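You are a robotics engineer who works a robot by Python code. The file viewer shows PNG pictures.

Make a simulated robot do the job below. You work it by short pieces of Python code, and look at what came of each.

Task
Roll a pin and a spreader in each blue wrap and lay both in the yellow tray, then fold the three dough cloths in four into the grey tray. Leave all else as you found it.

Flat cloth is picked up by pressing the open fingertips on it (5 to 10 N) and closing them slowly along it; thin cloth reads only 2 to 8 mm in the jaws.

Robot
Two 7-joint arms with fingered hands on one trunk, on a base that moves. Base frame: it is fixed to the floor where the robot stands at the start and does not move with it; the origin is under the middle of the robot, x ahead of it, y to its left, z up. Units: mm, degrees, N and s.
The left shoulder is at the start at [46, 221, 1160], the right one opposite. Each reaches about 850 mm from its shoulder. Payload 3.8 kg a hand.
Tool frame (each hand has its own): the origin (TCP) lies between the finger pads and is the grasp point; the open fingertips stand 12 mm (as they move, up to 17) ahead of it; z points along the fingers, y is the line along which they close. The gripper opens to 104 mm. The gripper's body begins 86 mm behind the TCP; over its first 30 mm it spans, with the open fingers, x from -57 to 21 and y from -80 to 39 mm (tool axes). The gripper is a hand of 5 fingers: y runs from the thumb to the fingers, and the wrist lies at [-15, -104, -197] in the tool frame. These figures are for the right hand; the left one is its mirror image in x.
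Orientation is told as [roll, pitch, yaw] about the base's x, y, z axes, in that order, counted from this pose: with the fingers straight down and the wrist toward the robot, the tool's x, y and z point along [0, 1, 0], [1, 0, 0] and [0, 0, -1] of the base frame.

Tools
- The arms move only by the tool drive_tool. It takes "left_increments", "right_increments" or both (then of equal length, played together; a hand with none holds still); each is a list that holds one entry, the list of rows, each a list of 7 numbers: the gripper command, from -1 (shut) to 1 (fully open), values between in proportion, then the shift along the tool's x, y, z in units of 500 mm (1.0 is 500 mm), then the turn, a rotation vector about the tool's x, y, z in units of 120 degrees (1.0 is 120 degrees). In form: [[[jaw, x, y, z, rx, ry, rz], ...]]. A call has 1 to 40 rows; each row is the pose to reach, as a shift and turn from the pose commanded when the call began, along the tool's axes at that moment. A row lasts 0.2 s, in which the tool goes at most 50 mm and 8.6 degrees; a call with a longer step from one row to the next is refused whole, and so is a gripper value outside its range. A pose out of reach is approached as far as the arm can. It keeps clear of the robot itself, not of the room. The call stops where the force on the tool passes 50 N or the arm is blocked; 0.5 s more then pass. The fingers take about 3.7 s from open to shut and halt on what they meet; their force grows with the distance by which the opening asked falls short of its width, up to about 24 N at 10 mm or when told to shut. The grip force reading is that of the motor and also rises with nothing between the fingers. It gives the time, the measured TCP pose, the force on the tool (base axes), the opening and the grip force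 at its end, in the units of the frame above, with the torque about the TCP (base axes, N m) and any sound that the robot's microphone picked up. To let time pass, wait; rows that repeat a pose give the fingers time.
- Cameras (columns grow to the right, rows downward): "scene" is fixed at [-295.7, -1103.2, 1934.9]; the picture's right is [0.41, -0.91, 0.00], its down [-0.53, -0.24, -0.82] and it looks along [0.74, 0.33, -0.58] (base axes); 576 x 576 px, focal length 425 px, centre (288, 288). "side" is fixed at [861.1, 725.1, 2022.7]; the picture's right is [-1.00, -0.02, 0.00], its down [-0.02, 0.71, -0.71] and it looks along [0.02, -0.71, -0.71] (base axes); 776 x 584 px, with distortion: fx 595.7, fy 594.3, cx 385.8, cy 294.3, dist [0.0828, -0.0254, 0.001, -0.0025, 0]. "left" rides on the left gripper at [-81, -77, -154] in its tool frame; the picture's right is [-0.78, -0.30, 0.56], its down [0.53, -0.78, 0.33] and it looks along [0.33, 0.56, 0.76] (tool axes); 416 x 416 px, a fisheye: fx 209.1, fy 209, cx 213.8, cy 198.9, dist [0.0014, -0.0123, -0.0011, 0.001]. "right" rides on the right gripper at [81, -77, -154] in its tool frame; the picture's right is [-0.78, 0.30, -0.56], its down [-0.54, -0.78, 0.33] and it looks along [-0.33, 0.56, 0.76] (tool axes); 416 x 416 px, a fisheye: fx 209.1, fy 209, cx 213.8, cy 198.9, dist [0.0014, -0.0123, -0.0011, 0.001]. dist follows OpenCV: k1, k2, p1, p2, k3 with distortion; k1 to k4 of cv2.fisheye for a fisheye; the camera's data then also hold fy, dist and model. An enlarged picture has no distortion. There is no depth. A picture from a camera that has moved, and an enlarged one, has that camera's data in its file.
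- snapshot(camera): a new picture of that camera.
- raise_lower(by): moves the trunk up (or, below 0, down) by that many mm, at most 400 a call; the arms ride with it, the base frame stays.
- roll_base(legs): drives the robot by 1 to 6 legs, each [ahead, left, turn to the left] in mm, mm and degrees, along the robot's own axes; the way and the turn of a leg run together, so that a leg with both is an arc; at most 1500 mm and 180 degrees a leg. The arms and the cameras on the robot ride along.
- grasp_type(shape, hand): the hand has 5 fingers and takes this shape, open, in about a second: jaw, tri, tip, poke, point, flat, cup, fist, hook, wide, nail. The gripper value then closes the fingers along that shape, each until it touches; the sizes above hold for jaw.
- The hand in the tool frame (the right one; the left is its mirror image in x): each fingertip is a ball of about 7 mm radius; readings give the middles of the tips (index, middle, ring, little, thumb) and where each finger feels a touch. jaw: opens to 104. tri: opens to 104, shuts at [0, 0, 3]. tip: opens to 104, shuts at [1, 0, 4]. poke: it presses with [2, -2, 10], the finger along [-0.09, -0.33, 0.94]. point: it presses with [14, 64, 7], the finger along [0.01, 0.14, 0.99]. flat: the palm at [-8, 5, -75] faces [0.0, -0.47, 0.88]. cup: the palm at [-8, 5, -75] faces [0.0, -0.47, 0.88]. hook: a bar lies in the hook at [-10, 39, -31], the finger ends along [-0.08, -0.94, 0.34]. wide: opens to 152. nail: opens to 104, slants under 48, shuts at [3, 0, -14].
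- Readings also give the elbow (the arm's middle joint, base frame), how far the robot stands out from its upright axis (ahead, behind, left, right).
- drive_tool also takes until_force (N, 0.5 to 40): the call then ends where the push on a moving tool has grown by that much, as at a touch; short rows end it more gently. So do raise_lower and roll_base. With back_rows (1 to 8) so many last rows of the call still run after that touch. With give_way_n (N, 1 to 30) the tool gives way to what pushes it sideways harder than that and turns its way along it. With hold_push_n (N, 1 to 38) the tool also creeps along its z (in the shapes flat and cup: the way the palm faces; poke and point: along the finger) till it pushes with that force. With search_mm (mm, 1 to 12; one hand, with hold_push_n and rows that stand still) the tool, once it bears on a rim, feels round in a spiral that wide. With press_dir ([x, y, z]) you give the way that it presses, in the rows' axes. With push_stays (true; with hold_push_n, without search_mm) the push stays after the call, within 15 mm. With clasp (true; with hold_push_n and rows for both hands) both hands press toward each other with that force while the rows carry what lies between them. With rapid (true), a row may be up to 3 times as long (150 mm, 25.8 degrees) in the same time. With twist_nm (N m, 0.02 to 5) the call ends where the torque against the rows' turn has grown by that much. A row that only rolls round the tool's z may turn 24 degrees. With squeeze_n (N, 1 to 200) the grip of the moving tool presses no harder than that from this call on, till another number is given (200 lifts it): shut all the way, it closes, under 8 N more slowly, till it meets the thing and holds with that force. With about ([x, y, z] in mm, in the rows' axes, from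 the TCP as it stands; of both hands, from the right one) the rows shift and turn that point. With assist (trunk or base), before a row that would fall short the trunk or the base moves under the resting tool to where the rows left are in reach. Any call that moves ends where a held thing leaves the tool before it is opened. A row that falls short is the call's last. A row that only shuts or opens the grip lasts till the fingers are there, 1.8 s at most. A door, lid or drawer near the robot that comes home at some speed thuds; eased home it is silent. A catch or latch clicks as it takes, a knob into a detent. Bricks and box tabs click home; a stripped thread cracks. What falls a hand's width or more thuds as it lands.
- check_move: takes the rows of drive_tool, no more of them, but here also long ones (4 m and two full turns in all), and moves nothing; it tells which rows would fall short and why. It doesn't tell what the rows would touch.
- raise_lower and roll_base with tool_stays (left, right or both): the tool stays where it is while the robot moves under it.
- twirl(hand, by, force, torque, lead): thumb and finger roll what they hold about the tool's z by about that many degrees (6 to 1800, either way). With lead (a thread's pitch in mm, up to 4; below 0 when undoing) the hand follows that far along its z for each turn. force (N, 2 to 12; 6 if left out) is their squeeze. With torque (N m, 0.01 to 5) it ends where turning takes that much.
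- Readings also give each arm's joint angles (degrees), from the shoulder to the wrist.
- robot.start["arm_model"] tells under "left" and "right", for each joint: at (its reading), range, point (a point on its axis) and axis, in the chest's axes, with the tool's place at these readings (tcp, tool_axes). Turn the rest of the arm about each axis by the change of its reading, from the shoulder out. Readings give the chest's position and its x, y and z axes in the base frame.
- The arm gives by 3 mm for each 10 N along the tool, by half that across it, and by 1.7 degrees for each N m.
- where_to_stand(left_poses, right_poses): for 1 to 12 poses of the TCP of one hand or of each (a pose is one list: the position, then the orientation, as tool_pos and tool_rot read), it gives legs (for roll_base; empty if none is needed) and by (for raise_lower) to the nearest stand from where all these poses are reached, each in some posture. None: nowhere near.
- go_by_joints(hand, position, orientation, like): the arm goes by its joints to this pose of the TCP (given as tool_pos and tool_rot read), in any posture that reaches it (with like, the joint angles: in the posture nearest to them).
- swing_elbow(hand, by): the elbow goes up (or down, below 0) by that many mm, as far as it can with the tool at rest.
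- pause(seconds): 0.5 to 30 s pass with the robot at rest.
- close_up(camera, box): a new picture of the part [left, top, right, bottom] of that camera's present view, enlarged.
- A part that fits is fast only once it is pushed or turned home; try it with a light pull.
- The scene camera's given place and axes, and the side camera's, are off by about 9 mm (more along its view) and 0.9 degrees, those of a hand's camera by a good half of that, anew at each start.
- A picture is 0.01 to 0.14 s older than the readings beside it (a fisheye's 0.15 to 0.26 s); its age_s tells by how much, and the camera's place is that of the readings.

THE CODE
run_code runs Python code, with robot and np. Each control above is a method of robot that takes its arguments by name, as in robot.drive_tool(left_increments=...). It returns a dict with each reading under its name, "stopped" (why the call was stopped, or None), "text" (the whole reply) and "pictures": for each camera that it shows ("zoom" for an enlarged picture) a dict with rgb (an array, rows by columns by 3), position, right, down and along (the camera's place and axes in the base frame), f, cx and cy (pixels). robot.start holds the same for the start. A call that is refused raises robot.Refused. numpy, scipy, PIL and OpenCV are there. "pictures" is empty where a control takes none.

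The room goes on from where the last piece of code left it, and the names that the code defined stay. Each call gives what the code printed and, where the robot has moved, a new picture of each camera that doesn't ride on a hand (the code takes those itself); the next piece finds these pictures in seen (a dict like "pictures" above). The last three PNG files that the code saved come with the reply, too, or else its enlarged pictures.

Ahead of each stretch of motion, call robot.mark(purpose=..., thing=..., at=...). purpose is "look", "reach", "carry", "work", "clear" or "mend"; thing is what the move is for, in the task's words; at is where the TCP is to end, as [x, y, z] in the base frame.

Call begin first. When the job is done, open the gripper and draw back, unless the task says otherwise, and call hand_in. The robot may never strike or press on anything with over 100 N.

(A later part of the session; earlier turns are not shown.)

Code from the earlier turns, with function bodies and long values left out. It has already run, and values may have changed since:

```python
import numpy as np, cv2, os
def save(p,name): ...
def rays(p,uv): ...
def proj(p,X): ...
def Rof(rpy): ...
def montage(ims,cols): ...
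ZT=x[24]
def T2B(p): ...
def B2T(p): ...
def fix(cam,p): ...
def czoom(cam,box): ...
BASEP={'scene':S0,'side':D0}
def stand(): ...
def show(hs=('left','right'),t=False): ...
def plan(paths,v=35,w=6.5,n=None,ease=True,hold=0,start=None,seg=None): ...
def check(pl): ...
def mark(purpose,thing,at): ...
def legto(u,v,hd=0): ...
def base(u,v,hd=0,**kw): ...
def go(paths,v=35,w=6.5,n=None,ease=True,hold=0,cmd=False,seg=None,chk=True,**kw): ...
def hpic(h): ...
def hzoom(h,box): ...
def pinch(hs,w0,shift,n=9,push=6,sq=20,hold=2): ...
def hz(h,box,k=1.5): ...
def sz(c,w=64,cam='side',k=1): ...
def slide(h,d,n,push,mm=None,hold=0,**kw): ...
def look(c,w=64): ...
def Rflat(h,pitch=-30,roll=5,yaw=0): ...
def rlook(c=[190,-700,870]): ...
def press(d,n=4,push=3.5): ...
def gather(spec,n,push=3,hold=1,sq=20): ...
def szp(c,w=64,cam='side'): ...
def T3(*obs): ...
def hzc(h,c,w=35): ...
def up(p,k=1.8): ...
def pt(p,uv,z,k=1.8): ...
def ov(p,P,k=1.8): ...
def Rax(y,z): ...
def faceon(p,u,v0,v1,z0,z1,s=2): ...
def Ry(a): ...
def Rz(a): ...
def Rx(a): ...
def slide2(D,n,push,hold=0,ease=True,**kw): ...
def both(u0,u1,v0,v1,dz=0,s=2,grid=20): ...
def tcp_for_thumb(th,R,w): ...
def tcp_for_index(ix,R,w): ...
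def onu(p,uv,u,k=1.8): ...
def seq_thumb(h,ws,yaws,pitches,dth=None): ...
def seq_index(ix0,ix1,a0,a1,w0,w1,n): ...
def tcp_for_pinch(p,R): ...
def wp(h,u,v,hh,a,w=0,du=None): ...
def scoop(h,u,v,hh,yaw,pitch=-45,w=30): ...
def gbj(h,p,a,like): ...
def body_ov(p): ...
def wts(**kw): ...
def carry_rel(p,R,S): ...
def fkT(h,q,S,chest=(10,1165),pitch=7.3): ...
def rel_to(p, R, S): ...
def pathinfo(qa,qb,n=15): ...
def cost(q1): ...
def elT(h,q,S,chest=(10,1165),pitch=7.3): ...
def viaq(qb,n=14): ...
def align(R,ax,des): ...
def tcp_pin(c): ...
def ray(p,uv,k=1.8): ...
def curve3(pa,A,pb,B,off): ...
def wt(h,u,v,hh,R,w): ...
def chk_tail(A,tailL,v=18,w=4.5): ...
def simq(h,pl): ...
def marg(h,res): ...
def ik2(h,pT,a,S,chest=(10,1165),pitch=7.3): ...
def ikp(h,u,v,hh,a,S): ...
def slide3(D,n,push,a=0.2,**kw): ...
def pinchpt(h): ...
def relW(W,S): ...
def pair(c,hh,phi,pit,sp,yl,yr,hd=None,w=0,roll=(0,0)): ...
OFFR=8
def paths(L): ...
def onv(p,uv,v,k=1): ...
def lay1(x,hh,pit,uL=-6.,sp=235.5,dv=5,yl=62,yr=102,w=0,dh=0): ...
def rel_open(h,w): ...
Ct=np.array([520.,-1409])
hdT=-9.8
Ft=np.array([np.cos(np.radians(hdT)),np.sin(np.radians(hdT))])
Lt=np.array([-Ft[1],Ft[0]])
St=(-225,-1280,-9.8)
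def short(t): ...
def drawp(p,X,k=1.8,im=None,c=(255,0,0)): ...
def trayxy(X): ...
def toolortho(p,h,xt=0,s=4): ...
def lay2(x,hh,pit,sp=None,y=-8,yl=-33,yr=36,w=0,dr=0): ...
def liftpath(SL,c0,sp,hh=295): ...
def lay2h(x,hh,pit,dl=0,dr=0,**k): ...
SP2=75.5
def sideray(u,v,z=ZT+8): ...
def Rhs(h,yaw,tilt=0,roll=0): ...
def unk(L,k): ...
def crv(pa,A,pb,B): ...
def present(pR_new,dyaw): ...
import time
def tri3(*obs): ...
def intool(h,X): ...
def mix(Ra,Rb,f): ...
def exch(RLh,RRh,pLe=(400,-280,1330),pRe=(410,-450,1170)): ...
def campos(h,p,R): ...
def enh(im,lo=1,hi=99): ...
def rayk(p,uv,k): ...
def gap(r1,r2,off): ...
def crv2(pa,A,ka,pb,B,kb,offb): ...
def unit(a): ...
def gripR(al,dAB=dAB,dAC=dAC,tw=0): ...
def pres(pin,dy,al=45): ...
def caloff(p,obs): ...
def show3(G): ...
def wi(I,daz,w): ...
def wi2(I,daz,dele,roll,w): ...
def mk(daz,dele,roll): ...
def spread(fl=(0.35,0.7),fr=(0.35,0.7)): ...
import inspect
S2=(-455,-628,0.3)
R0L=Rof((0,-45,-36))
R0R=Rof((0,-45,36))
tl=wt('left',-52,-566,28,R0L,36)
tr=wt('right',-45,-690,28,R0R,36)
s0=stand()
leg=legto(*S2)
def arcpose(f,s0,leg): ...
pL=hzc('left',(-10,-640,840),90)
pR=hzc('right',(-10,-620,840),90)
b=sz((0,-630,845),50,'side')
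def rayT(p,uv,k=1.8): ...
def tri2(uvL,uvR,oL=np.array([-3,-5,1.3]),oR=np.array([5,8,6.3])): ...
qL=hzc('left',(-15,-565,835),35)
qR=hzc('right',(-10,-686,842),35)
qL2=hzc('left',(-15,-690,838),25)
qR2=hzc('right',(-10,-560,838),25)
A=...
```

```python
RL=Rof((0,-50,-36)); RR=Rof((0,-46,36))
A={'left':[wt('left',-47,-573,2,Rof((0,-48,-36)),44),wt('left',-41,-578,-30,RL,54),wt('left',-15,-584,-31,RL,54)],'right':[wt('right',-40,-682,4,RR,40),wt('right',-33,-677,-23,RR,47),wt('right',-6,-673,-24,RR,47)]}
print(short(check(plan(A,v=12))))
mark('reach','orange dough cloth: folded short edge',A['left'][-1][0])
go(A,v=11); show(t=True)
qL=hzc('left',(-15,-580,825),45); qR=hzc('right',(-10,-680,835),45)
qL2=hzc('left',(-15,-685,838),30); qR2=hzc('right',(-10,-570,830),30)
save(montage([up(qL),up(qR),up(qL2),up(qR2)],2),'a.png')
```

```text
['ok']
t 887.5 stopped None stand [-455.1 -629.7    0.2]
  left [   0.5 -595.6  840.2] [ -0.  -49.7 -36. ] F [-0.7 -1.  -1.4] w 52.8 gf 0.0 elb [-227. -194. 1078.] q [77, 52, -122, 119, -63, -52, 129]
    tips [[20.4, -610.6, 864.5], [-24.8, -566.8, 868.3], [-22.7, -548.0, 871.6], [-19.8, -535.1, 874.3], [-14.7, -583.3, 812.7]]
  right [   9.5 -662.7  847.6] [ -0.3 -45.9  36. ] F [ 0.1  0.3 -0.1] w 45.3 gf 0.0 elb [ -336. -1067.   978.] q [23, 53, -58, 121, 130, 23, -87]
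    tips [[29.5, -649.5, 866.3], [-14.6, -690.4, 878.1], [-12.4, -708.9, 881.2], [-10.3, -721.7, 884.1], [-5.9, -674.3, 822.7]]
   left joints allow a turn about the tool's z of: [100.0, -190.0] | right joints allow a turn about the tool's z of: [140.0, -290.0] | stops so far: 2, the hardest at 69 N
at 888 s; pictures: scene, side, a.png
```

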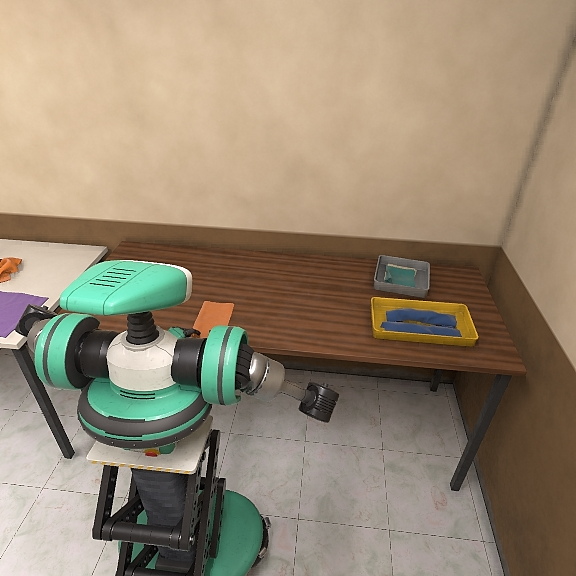

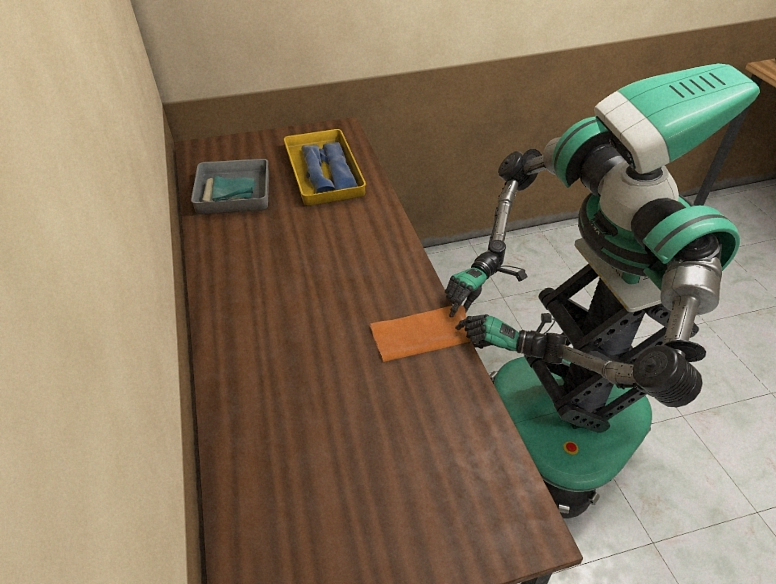

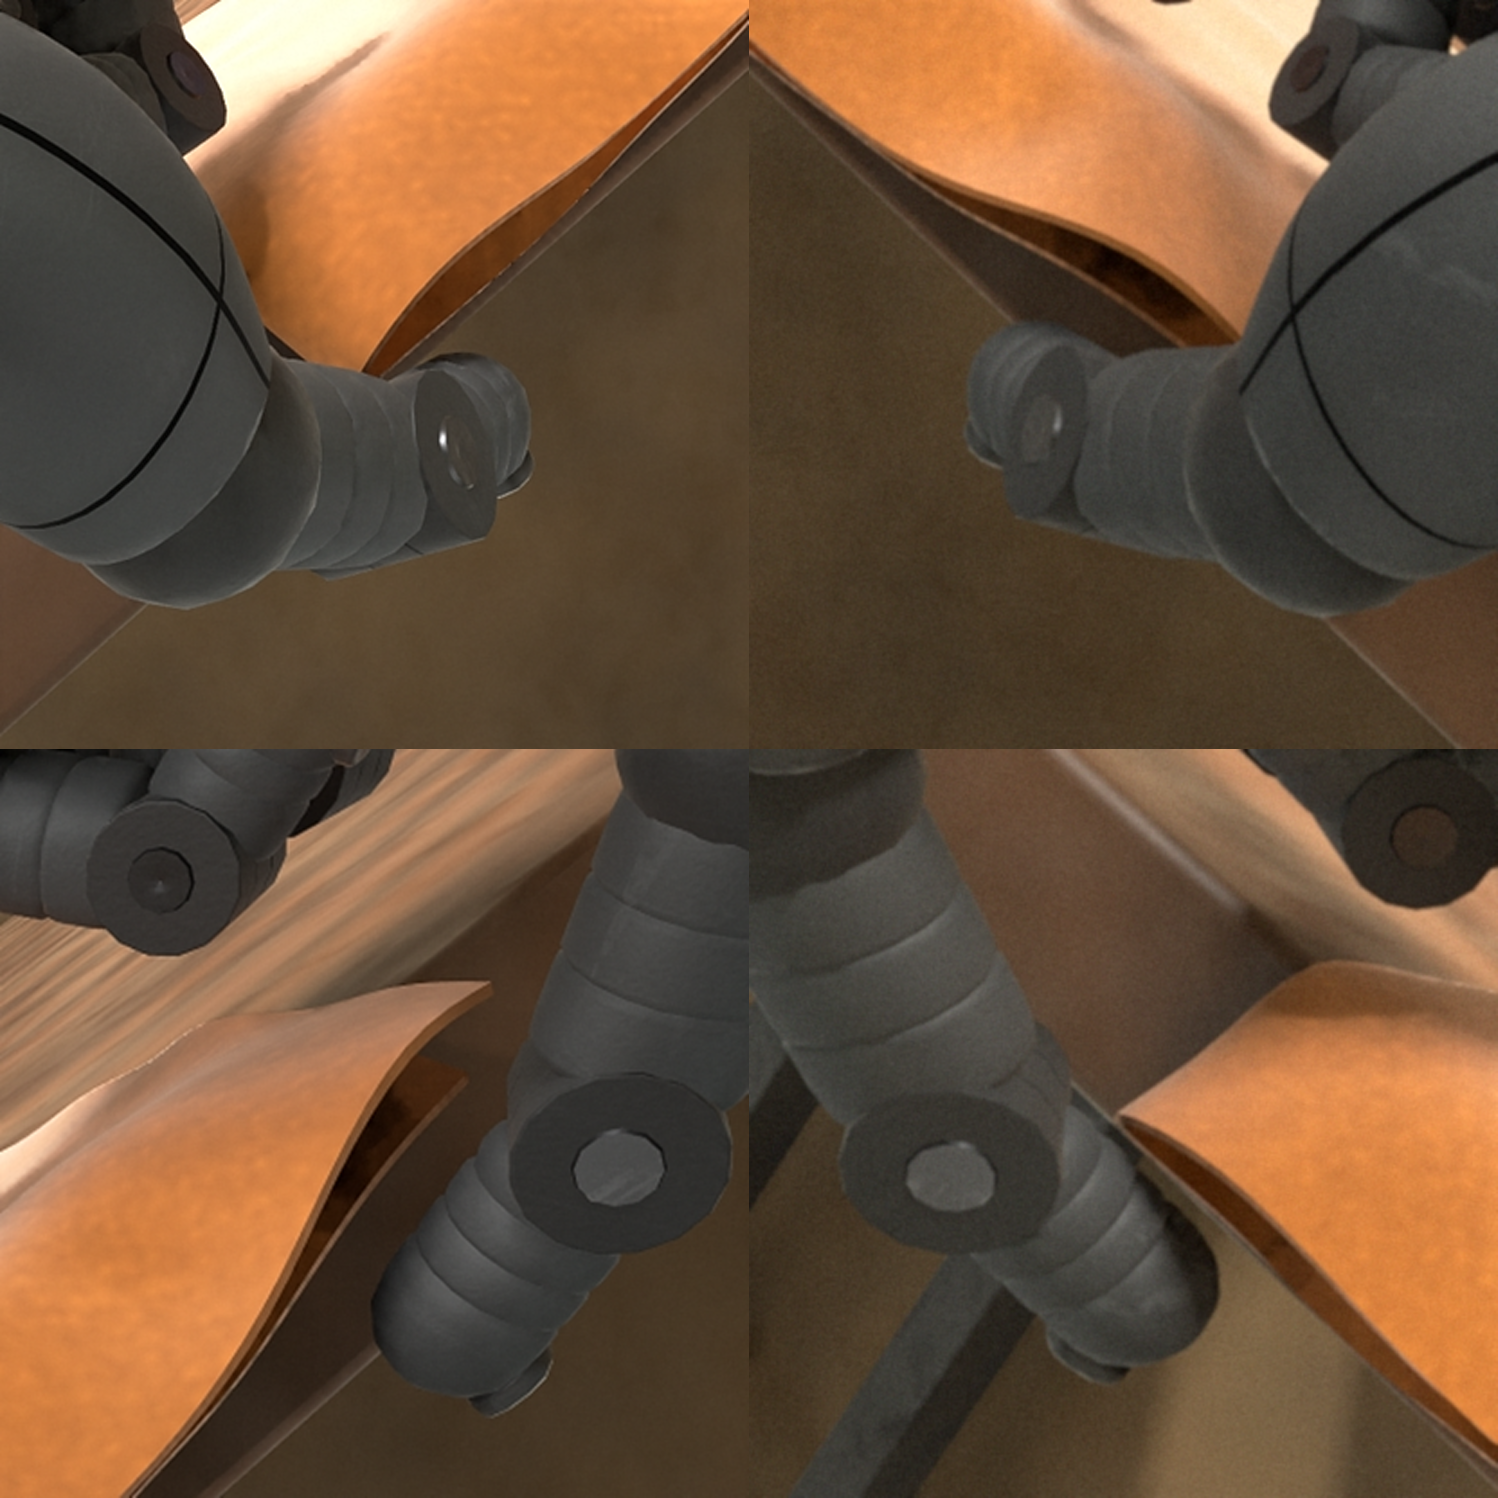

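```python
A={'left':[wt('left',-14,-583,-17,Rof((0,-48,-36)),38),wt('left',-13,-582,-3,Rof((0,-46,-36)),22),wt('left',-12,-581,6,R0L,0)],
   'right':[wt('right',-4.5,-673,-13,RR,35),wt('right',-3.5,-673,-2,R0R,22),wt('right',-1,-673,7,R0R,0)]}
print(short(check(plan(A,n=13,ease=False))))
go(A,n=13,ease=False,hold=2,squeeze_n=5); show(t=True)
print(pinchpt('left'),pinchpt('right'))
qL=hzc('left',(-10,-585,850),40); qR=hzc('right',(0,-672,858),40)
qL2=hzc('left',(-10,-685,852),28); qR2=hzc('right',(-5,-572,855),28)
save(montage([up(qL),up(qR),up(qL2),up(qR2)],2),'a.png')
save(sz((60,-630,845),70,'side'),'b.png')
```

```text
['ok']
t 891.0 stopped None stand [-455.1 -629.7    0.2]
  left [  -9.3 -583.4  856.2] [  0.1 -45.7 -36.1] F [-0.4 -0.9 -0.8] w 0.0 gf 4.9 elb [-240. -177. 1098.] q [82, 56, -123, 125, -56, -48, 124]
    tips [[-3.0, -588.8, 858.8], [-33.2, -554.4, 886.0], [-30.6, -536.7, 889.8], [-27.5, -524.4, 893.9], [-10.2, -580.8, 847.4]]
  right [   0.9 -671.2  862.5] [  0.4 -45.   36.1] F [ 0.2  0.3 -0.2] w 0.0 gf 5.0 elb [ -338. -1080.   996.] q [24, 57, -59, 125, 134, 24, -88]
    tips [[4.2, -666.4, 863.6], [-22.6, -699.8, 892.4], [-20.0, -716.9, 896.6], [-16.8, -729.4, 900.6], [-2.2, -672.8, 853.3]]
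   left_mean force: [-0.25, -1.05, -0.98] | right_mean force: [0.18, 0.34, -0.14] | left joints allow a turn about the tool's z of: [90.0, -150.0] | right joints allow a turn about the tool's z of: [150.0, -290.0] | stops so far: 2, the hardest at 69 N
[  -7.8  -584.48  853.04] [   2.29 -670.16  859.32]
at 891 s; pictures: scene, side, a.png, b.png
```

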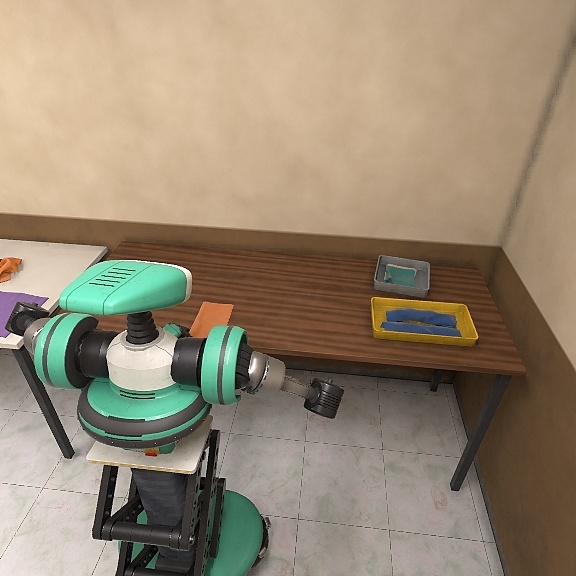

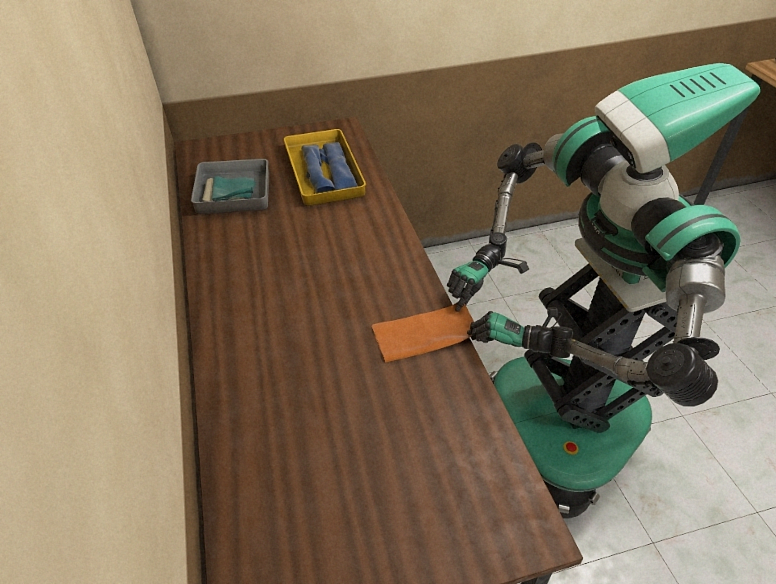

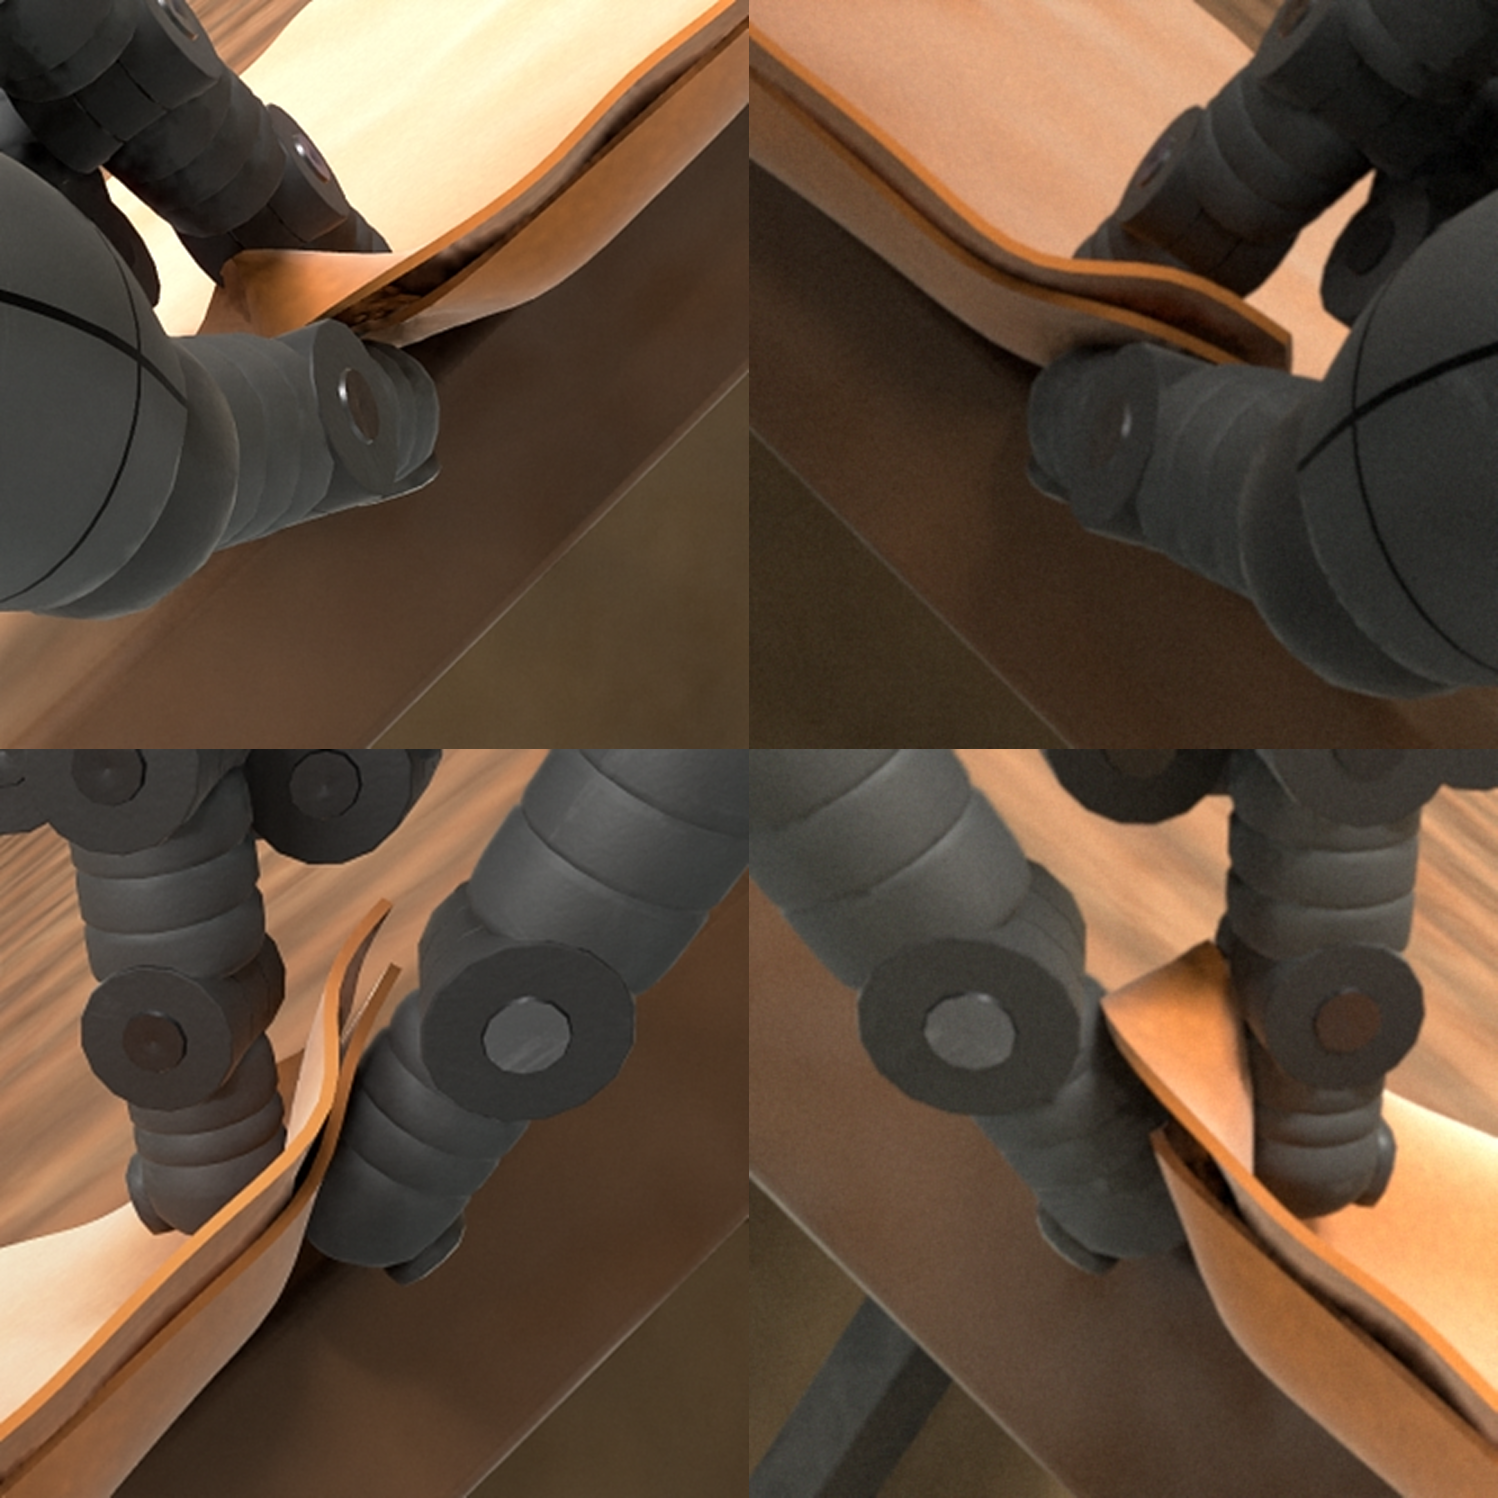

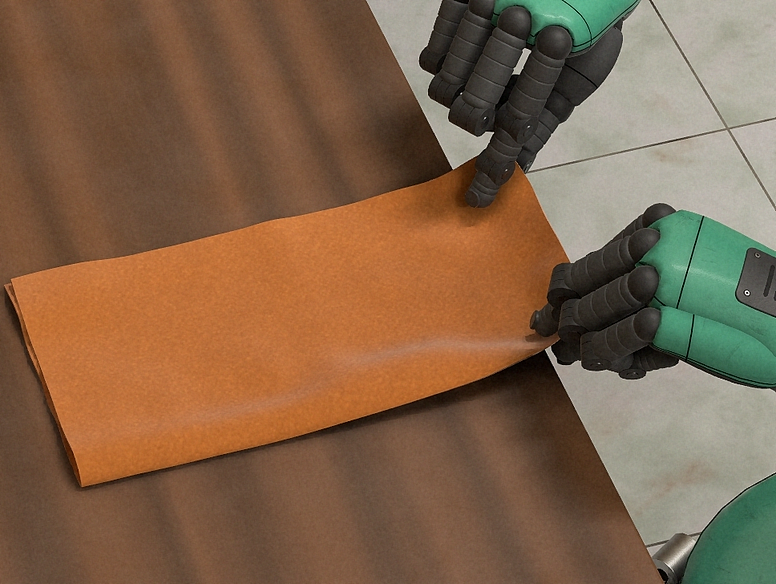

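```python
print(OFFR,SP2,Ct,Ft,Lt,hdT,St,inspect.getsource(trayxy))
def trayortho(cam,hh,s=3,R=125):
    W=int(2*R*s); yy,xx=np.meshgrid(R-np.arange(W)/s,R-np.arange(W)/s)
    X=np.c_[Ct+np.outer(xx.ravel(),Ft)+np.outer(yy.ravel(),Lt),np.full(xx.size,ZT+hh)]
    P=fix(cam,BASEP[cam]); q=proj(P,T2B(X)); m=q.min(0); M=q.max(0); c=(m+M)/2
    PW,PH=P['rgb'].shape[1],P['rgb'].shape[0]; w=max((M-m)[0]/2,(M-m)[1]/2*PW/PH)+2; h_=w*PH/PW
    z=czoom(cam,[int(c[0]-w),int(c[1]-h_),int(c[0]+w),int(c[1]+h_)])
    q=proj(z,T2B(X)).astype(np.float32).reshape(W,W,2)
    im=cv2.remap(z['rgb'],q[...,0],q[...,1],cv2.INTER_LINEAR)
    for a in range(-120,121,20):
        cv2.putText(im,str(a),(0,int((R-a)*s)+4),0,0.4,(255,255,0),1); cv2.putText(im,str(a),(int((R-a)*s)-10,10),0,0.4,(255,255,0),1)
        for b in range(-120,121,20): cv2.drawMarker(im,(int((R-b)*s),int((R-a)*s)),(255,255,255),cv2.MARKER_CROSS,4,1)
    return im
a=sz((520,-1409,860),45,'side'); b=sz((520,-1409,860),36,'scene')
save(montage([a,b,trayortho('side',22),trayortho('scene',22)],2),'a.png')
```

```text
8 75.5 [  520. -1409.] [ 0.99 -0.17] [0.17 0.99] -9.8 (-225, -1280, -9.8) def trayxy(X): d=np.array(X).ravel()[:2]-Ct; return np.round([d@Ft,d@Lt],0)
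at 891 s; pictures: a.png
```

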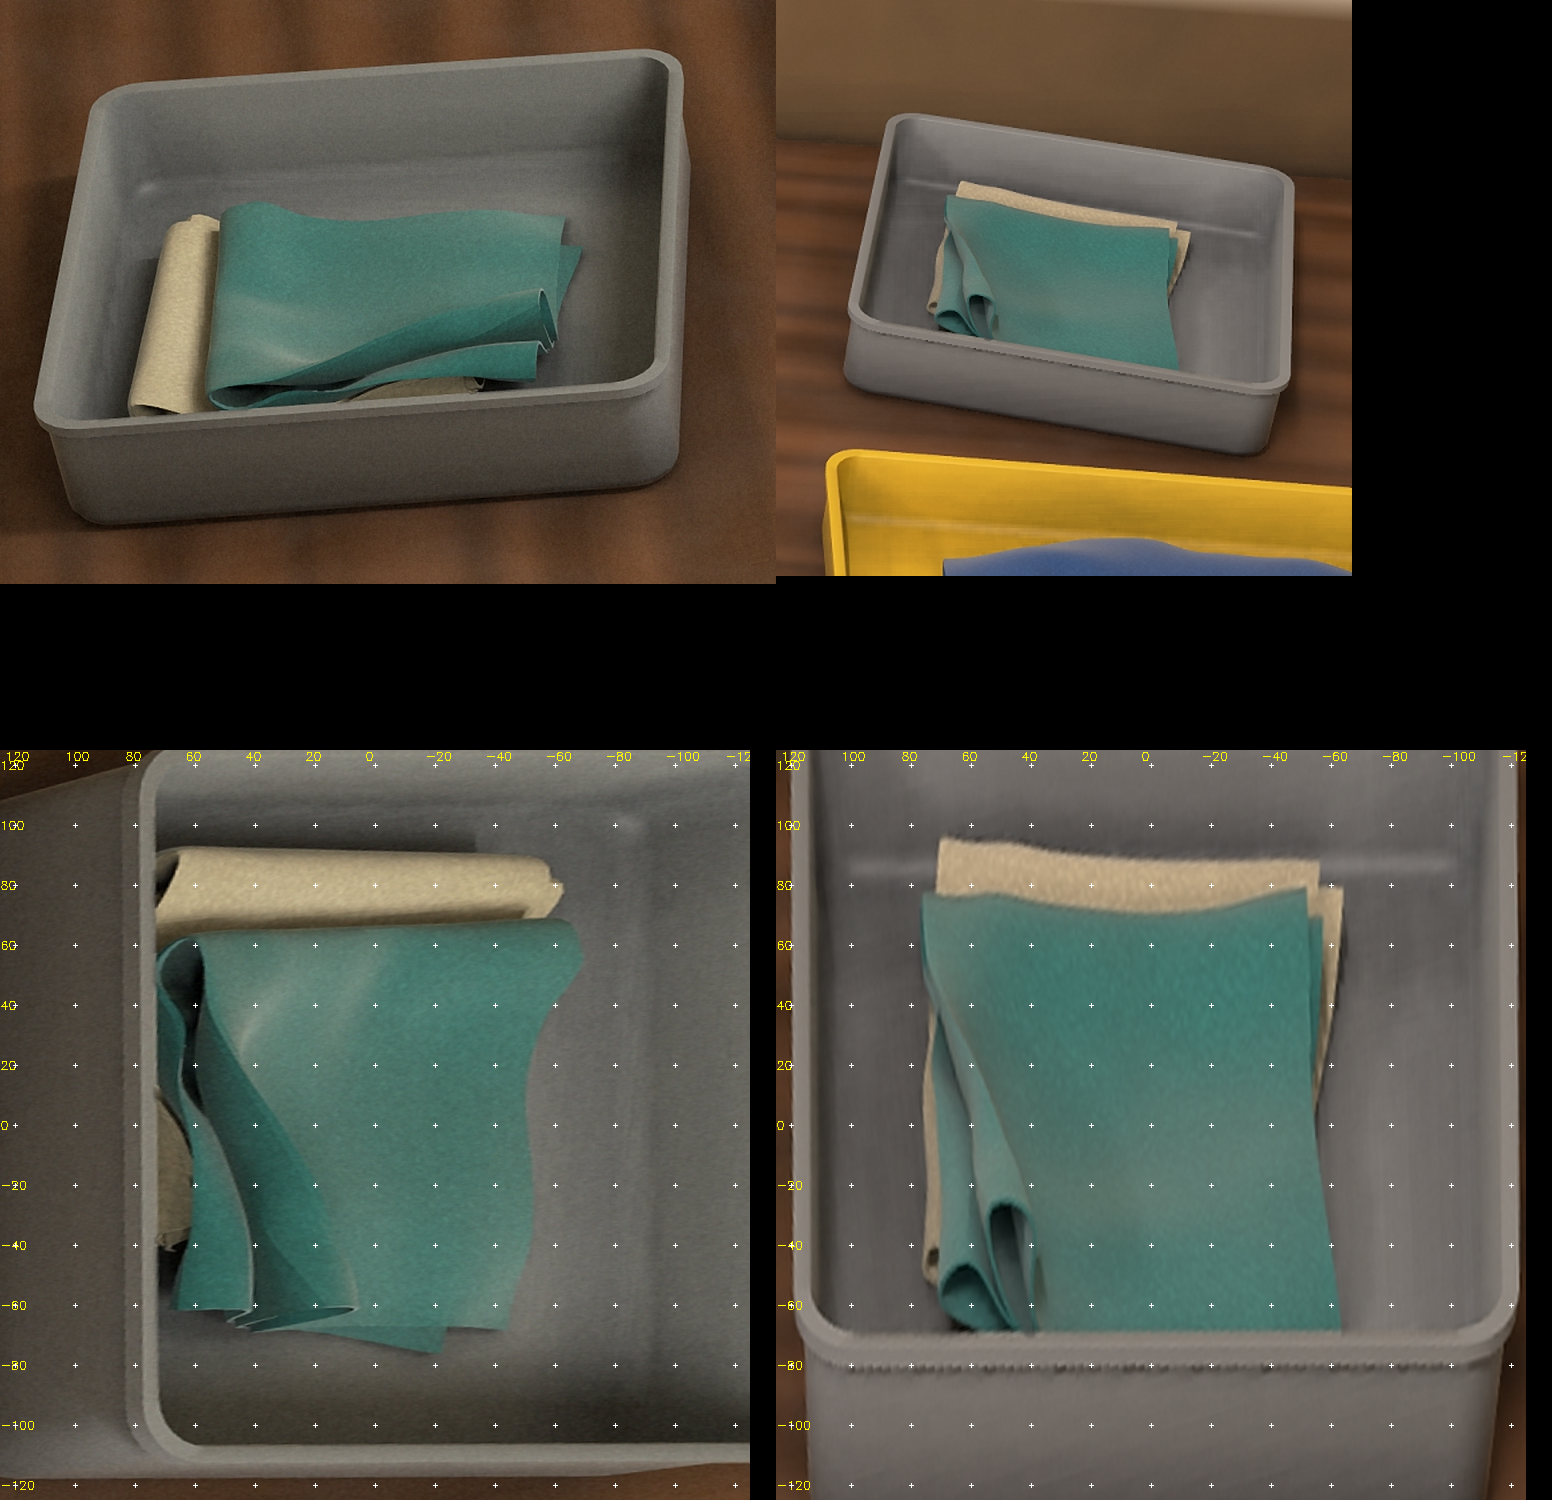

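```python
pl_,pr_=pinchpt('left'),pinchpt('right')-[OFFR,0,0]
c0=(pl_[:2]+pr_[:2])/2; SP2=float(np.linalg.norm(pl_[:2]-pr_[:2]))+0.3; sp=SP2
St2=(-230,-1312,-9.8); YO=-36
cs=carry_rel(np.r_[Ct+Ft*-76+Lt*YO,0],np.eye(3),St2)[0][:2]; ph=stand()[2]; dy=cs[1]-c0[1]
print(c0,SP2,cs,ph)
L=[pair(c0+[22,0],60,1,-44,sp,-36,37),pair(c0+[78,.3*dy],160,0.7,-41,sp,-34,39),pair(c0+[165,.7*dy],270,0.4,-36,sp,-33,39),pair(cs,335,ph,-32,sp,-33,37)]
A=paths(L); print(short(check(plan(A,v=28))))
mark('carry','orange dough cloth',np.r_[Ct+Ft*-76+Lt*YO,ZT+335])
go(A,v=28); show()
time.sleep(0.8)
save(montage([sz((220,-630,1040),110,'side'),sz((220,-630,1040),80,'scene'),up(hpic('left')),up(hpic('right'))],2),'a.png')
```

```text
[  -6.75 -627.32] 86.0071024740901 [ 224.53 -630.74] 0.23999999999999844
['ok']
t 897.7 stopped None stand [-455.1 -629.7    0.2]
  left [ 225.5 -587.9 1179.8] [  0.  -31.7 -32.6] F [-0.3 -1.5 -1.2] w 0.0 gf 5.4 elb [-148. -277. 1142.] q [89, 31, -56, 84, 61, -52, 17]
  right [ 232.  -675.3 1187.1] [  0.2 -32.3  36.9] F [ 0.2  0.8 -0.2] w 0.0 gf 5.0 elb [-197. -970. 1328.] q [140, 29, -132, 80, 142, -12, -13]
   left joints allow a turn about the tool's z of: [70.0, -120.0] | right joints allow a turn about the tool's z of: [10.0, -60.0] | stops so far: 2, the hardest at 69 N
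at 899 s; pictures: scene, side, a.png
```

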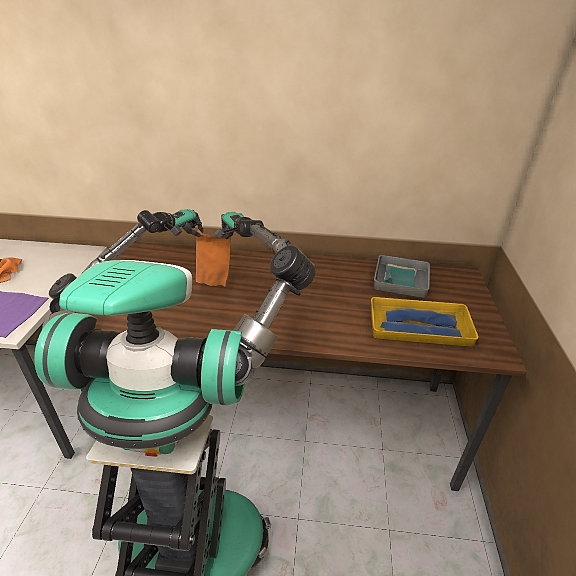

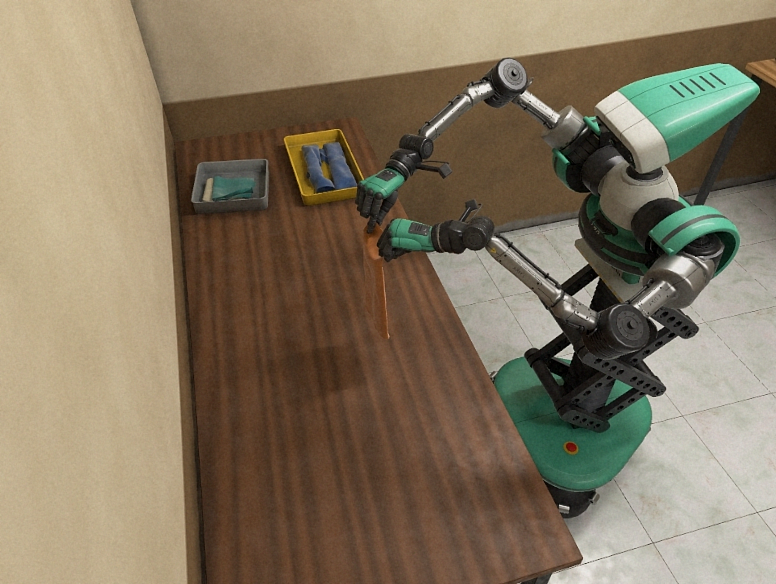

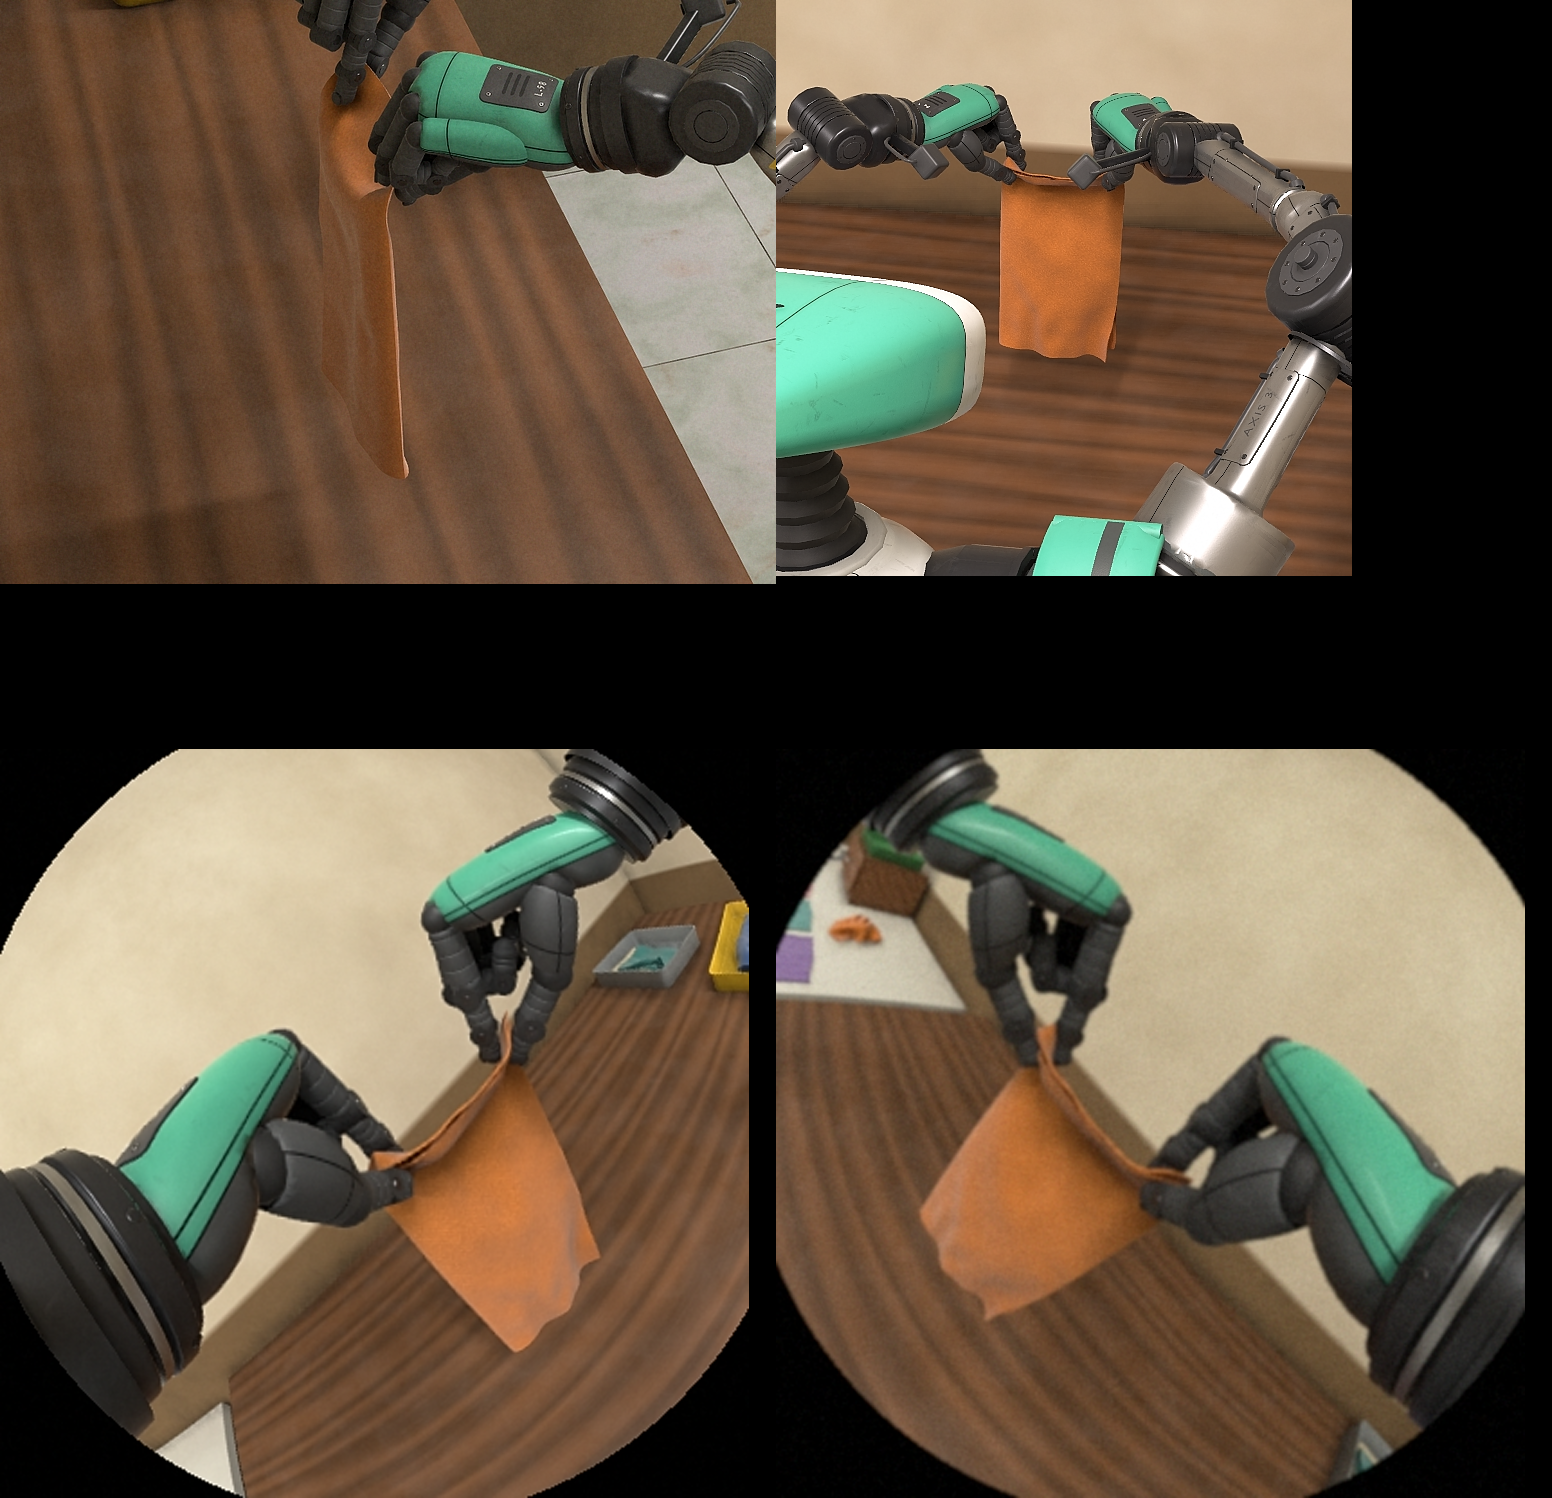

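```python
def traypath(y=YO,dh=9,sp=None):
    T=[(-76,292,-31),(-70,263,-31),(-47,242,-32),(-12,210,-34),(24,172,-38),(58,134,-42),(38,116,-39),(8,102,-34),(-18,78,-30),(-31,58,-28),(-36,48,-27),(-45,42,-28)]
    return [lay2(x,hh+dh,p,y=y,sp=sp) for x,hh,p in T]
A=paths(traypath()); B={h:relW(A[h],St2) for h in A}
pl=plan(B,v=30); print(len(pl['left'])); print(check(pl))
for f in np.linspace(0,1,6):
    S=arcpose(f,stand(),legto(*St2)); print(S.round(0),(np.r_[S[:2],0]+Rz(S[2]-stand()[2])@(np.r_[cs,0]-np.r_[stand()[:2],0])).round(0))
```

```text
16
every row is in reach
left fingertips at the last pose, as now bent (base frame): [[916.0, -241.0, 896.0], [883.0, -222.0, 946.0], [882.0, -205.0, 952.0], [882.0, -193.0, 957.0], [903.0, -236.0, 890.0]]
right fingertips at the last pose, as now bent (base frame): [[944.0, -315.0, 900.0], [932.0, -350.0, 951.0], [942.0, -363.0, 956.0], [950.0, -373.0, 960.0], [940.0, -327.0, 894.0]]
[-455. -630.    0.] [ 225. -631.    0.]
[-401. -763.   -2.] [ 279. -788.    0.]
[-351. -898.   -4.] [ 327. -946.    0.]
[ -306. -1034.    -6.] [  370. -1107.     0.]
[ -265. -1173.    -8.] [  407. -1269.     0.]
[ -230. -1312.   -10.] [  439. -1432.     0.]
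at 900 s; pictures: scene, side
```

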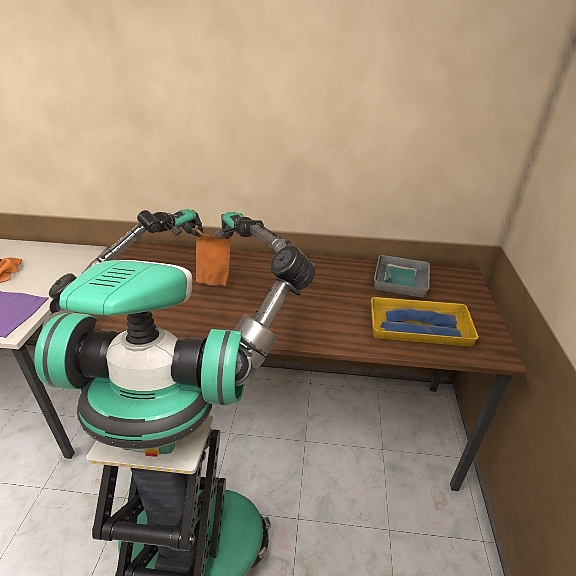

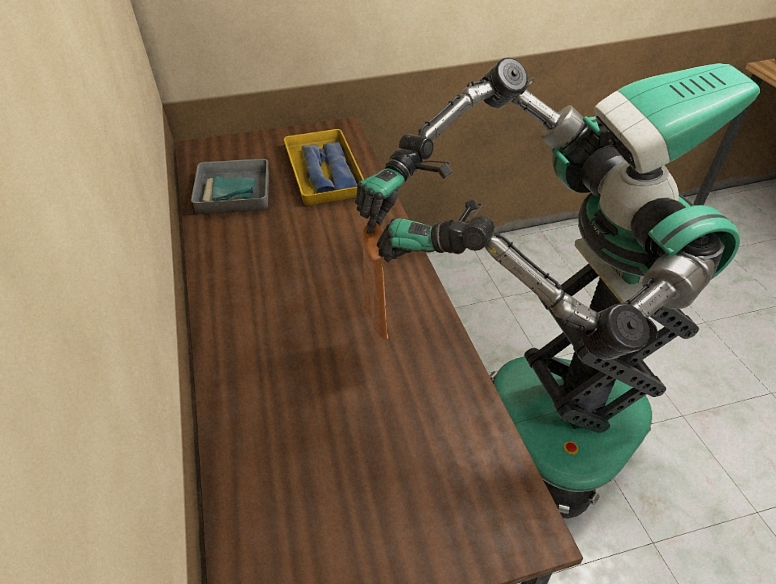

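```python
base(*St2); show()
time.sleep(1.5)
print(trayxy(pinchpt('left')),trayxy(pinchpt('right')))
pL=hzc('left',np.r_[Ct+Ft*-50+Lt*-25,ZT+50],55); pR=hzc('right',np.r_[Ct+Ft*-50+Lt*-25,ZT+50],55)
pS=sz((480,-1420,930),60,'side'); pC=sz((480,-1420,930),50,'scene')
save(montage([pS,pC,up(pL),up(pR)],2),'a.png')
```

```text
t 904.0 stopped None stand [ -219.7 -1306.4    -8.8]
  left [  459.8 -1375.   1179.4] [ -0.  -31.7 -42.1] F [-0.8 -1.1 -1.5] w 0.0 gf 5.1 elb [  143. -1006.  1142.] q [89, 31, -56, 84, 61, -52, 17]
  right [  451.3 -1461.6  1186.3] [  0.2 -32.4  27.5] F [ 0.2  0.7 -0.2] w 0.0 gf 5.3 elb [  -19. -1682.  1328.] q [140, 29, -133, 80, 142, -12, -13]
   stops so far: 2, the hardest at 69 N
[-64.  23.] [-58. -63.]
at 905 s; pictures: scene, side, a.png
```

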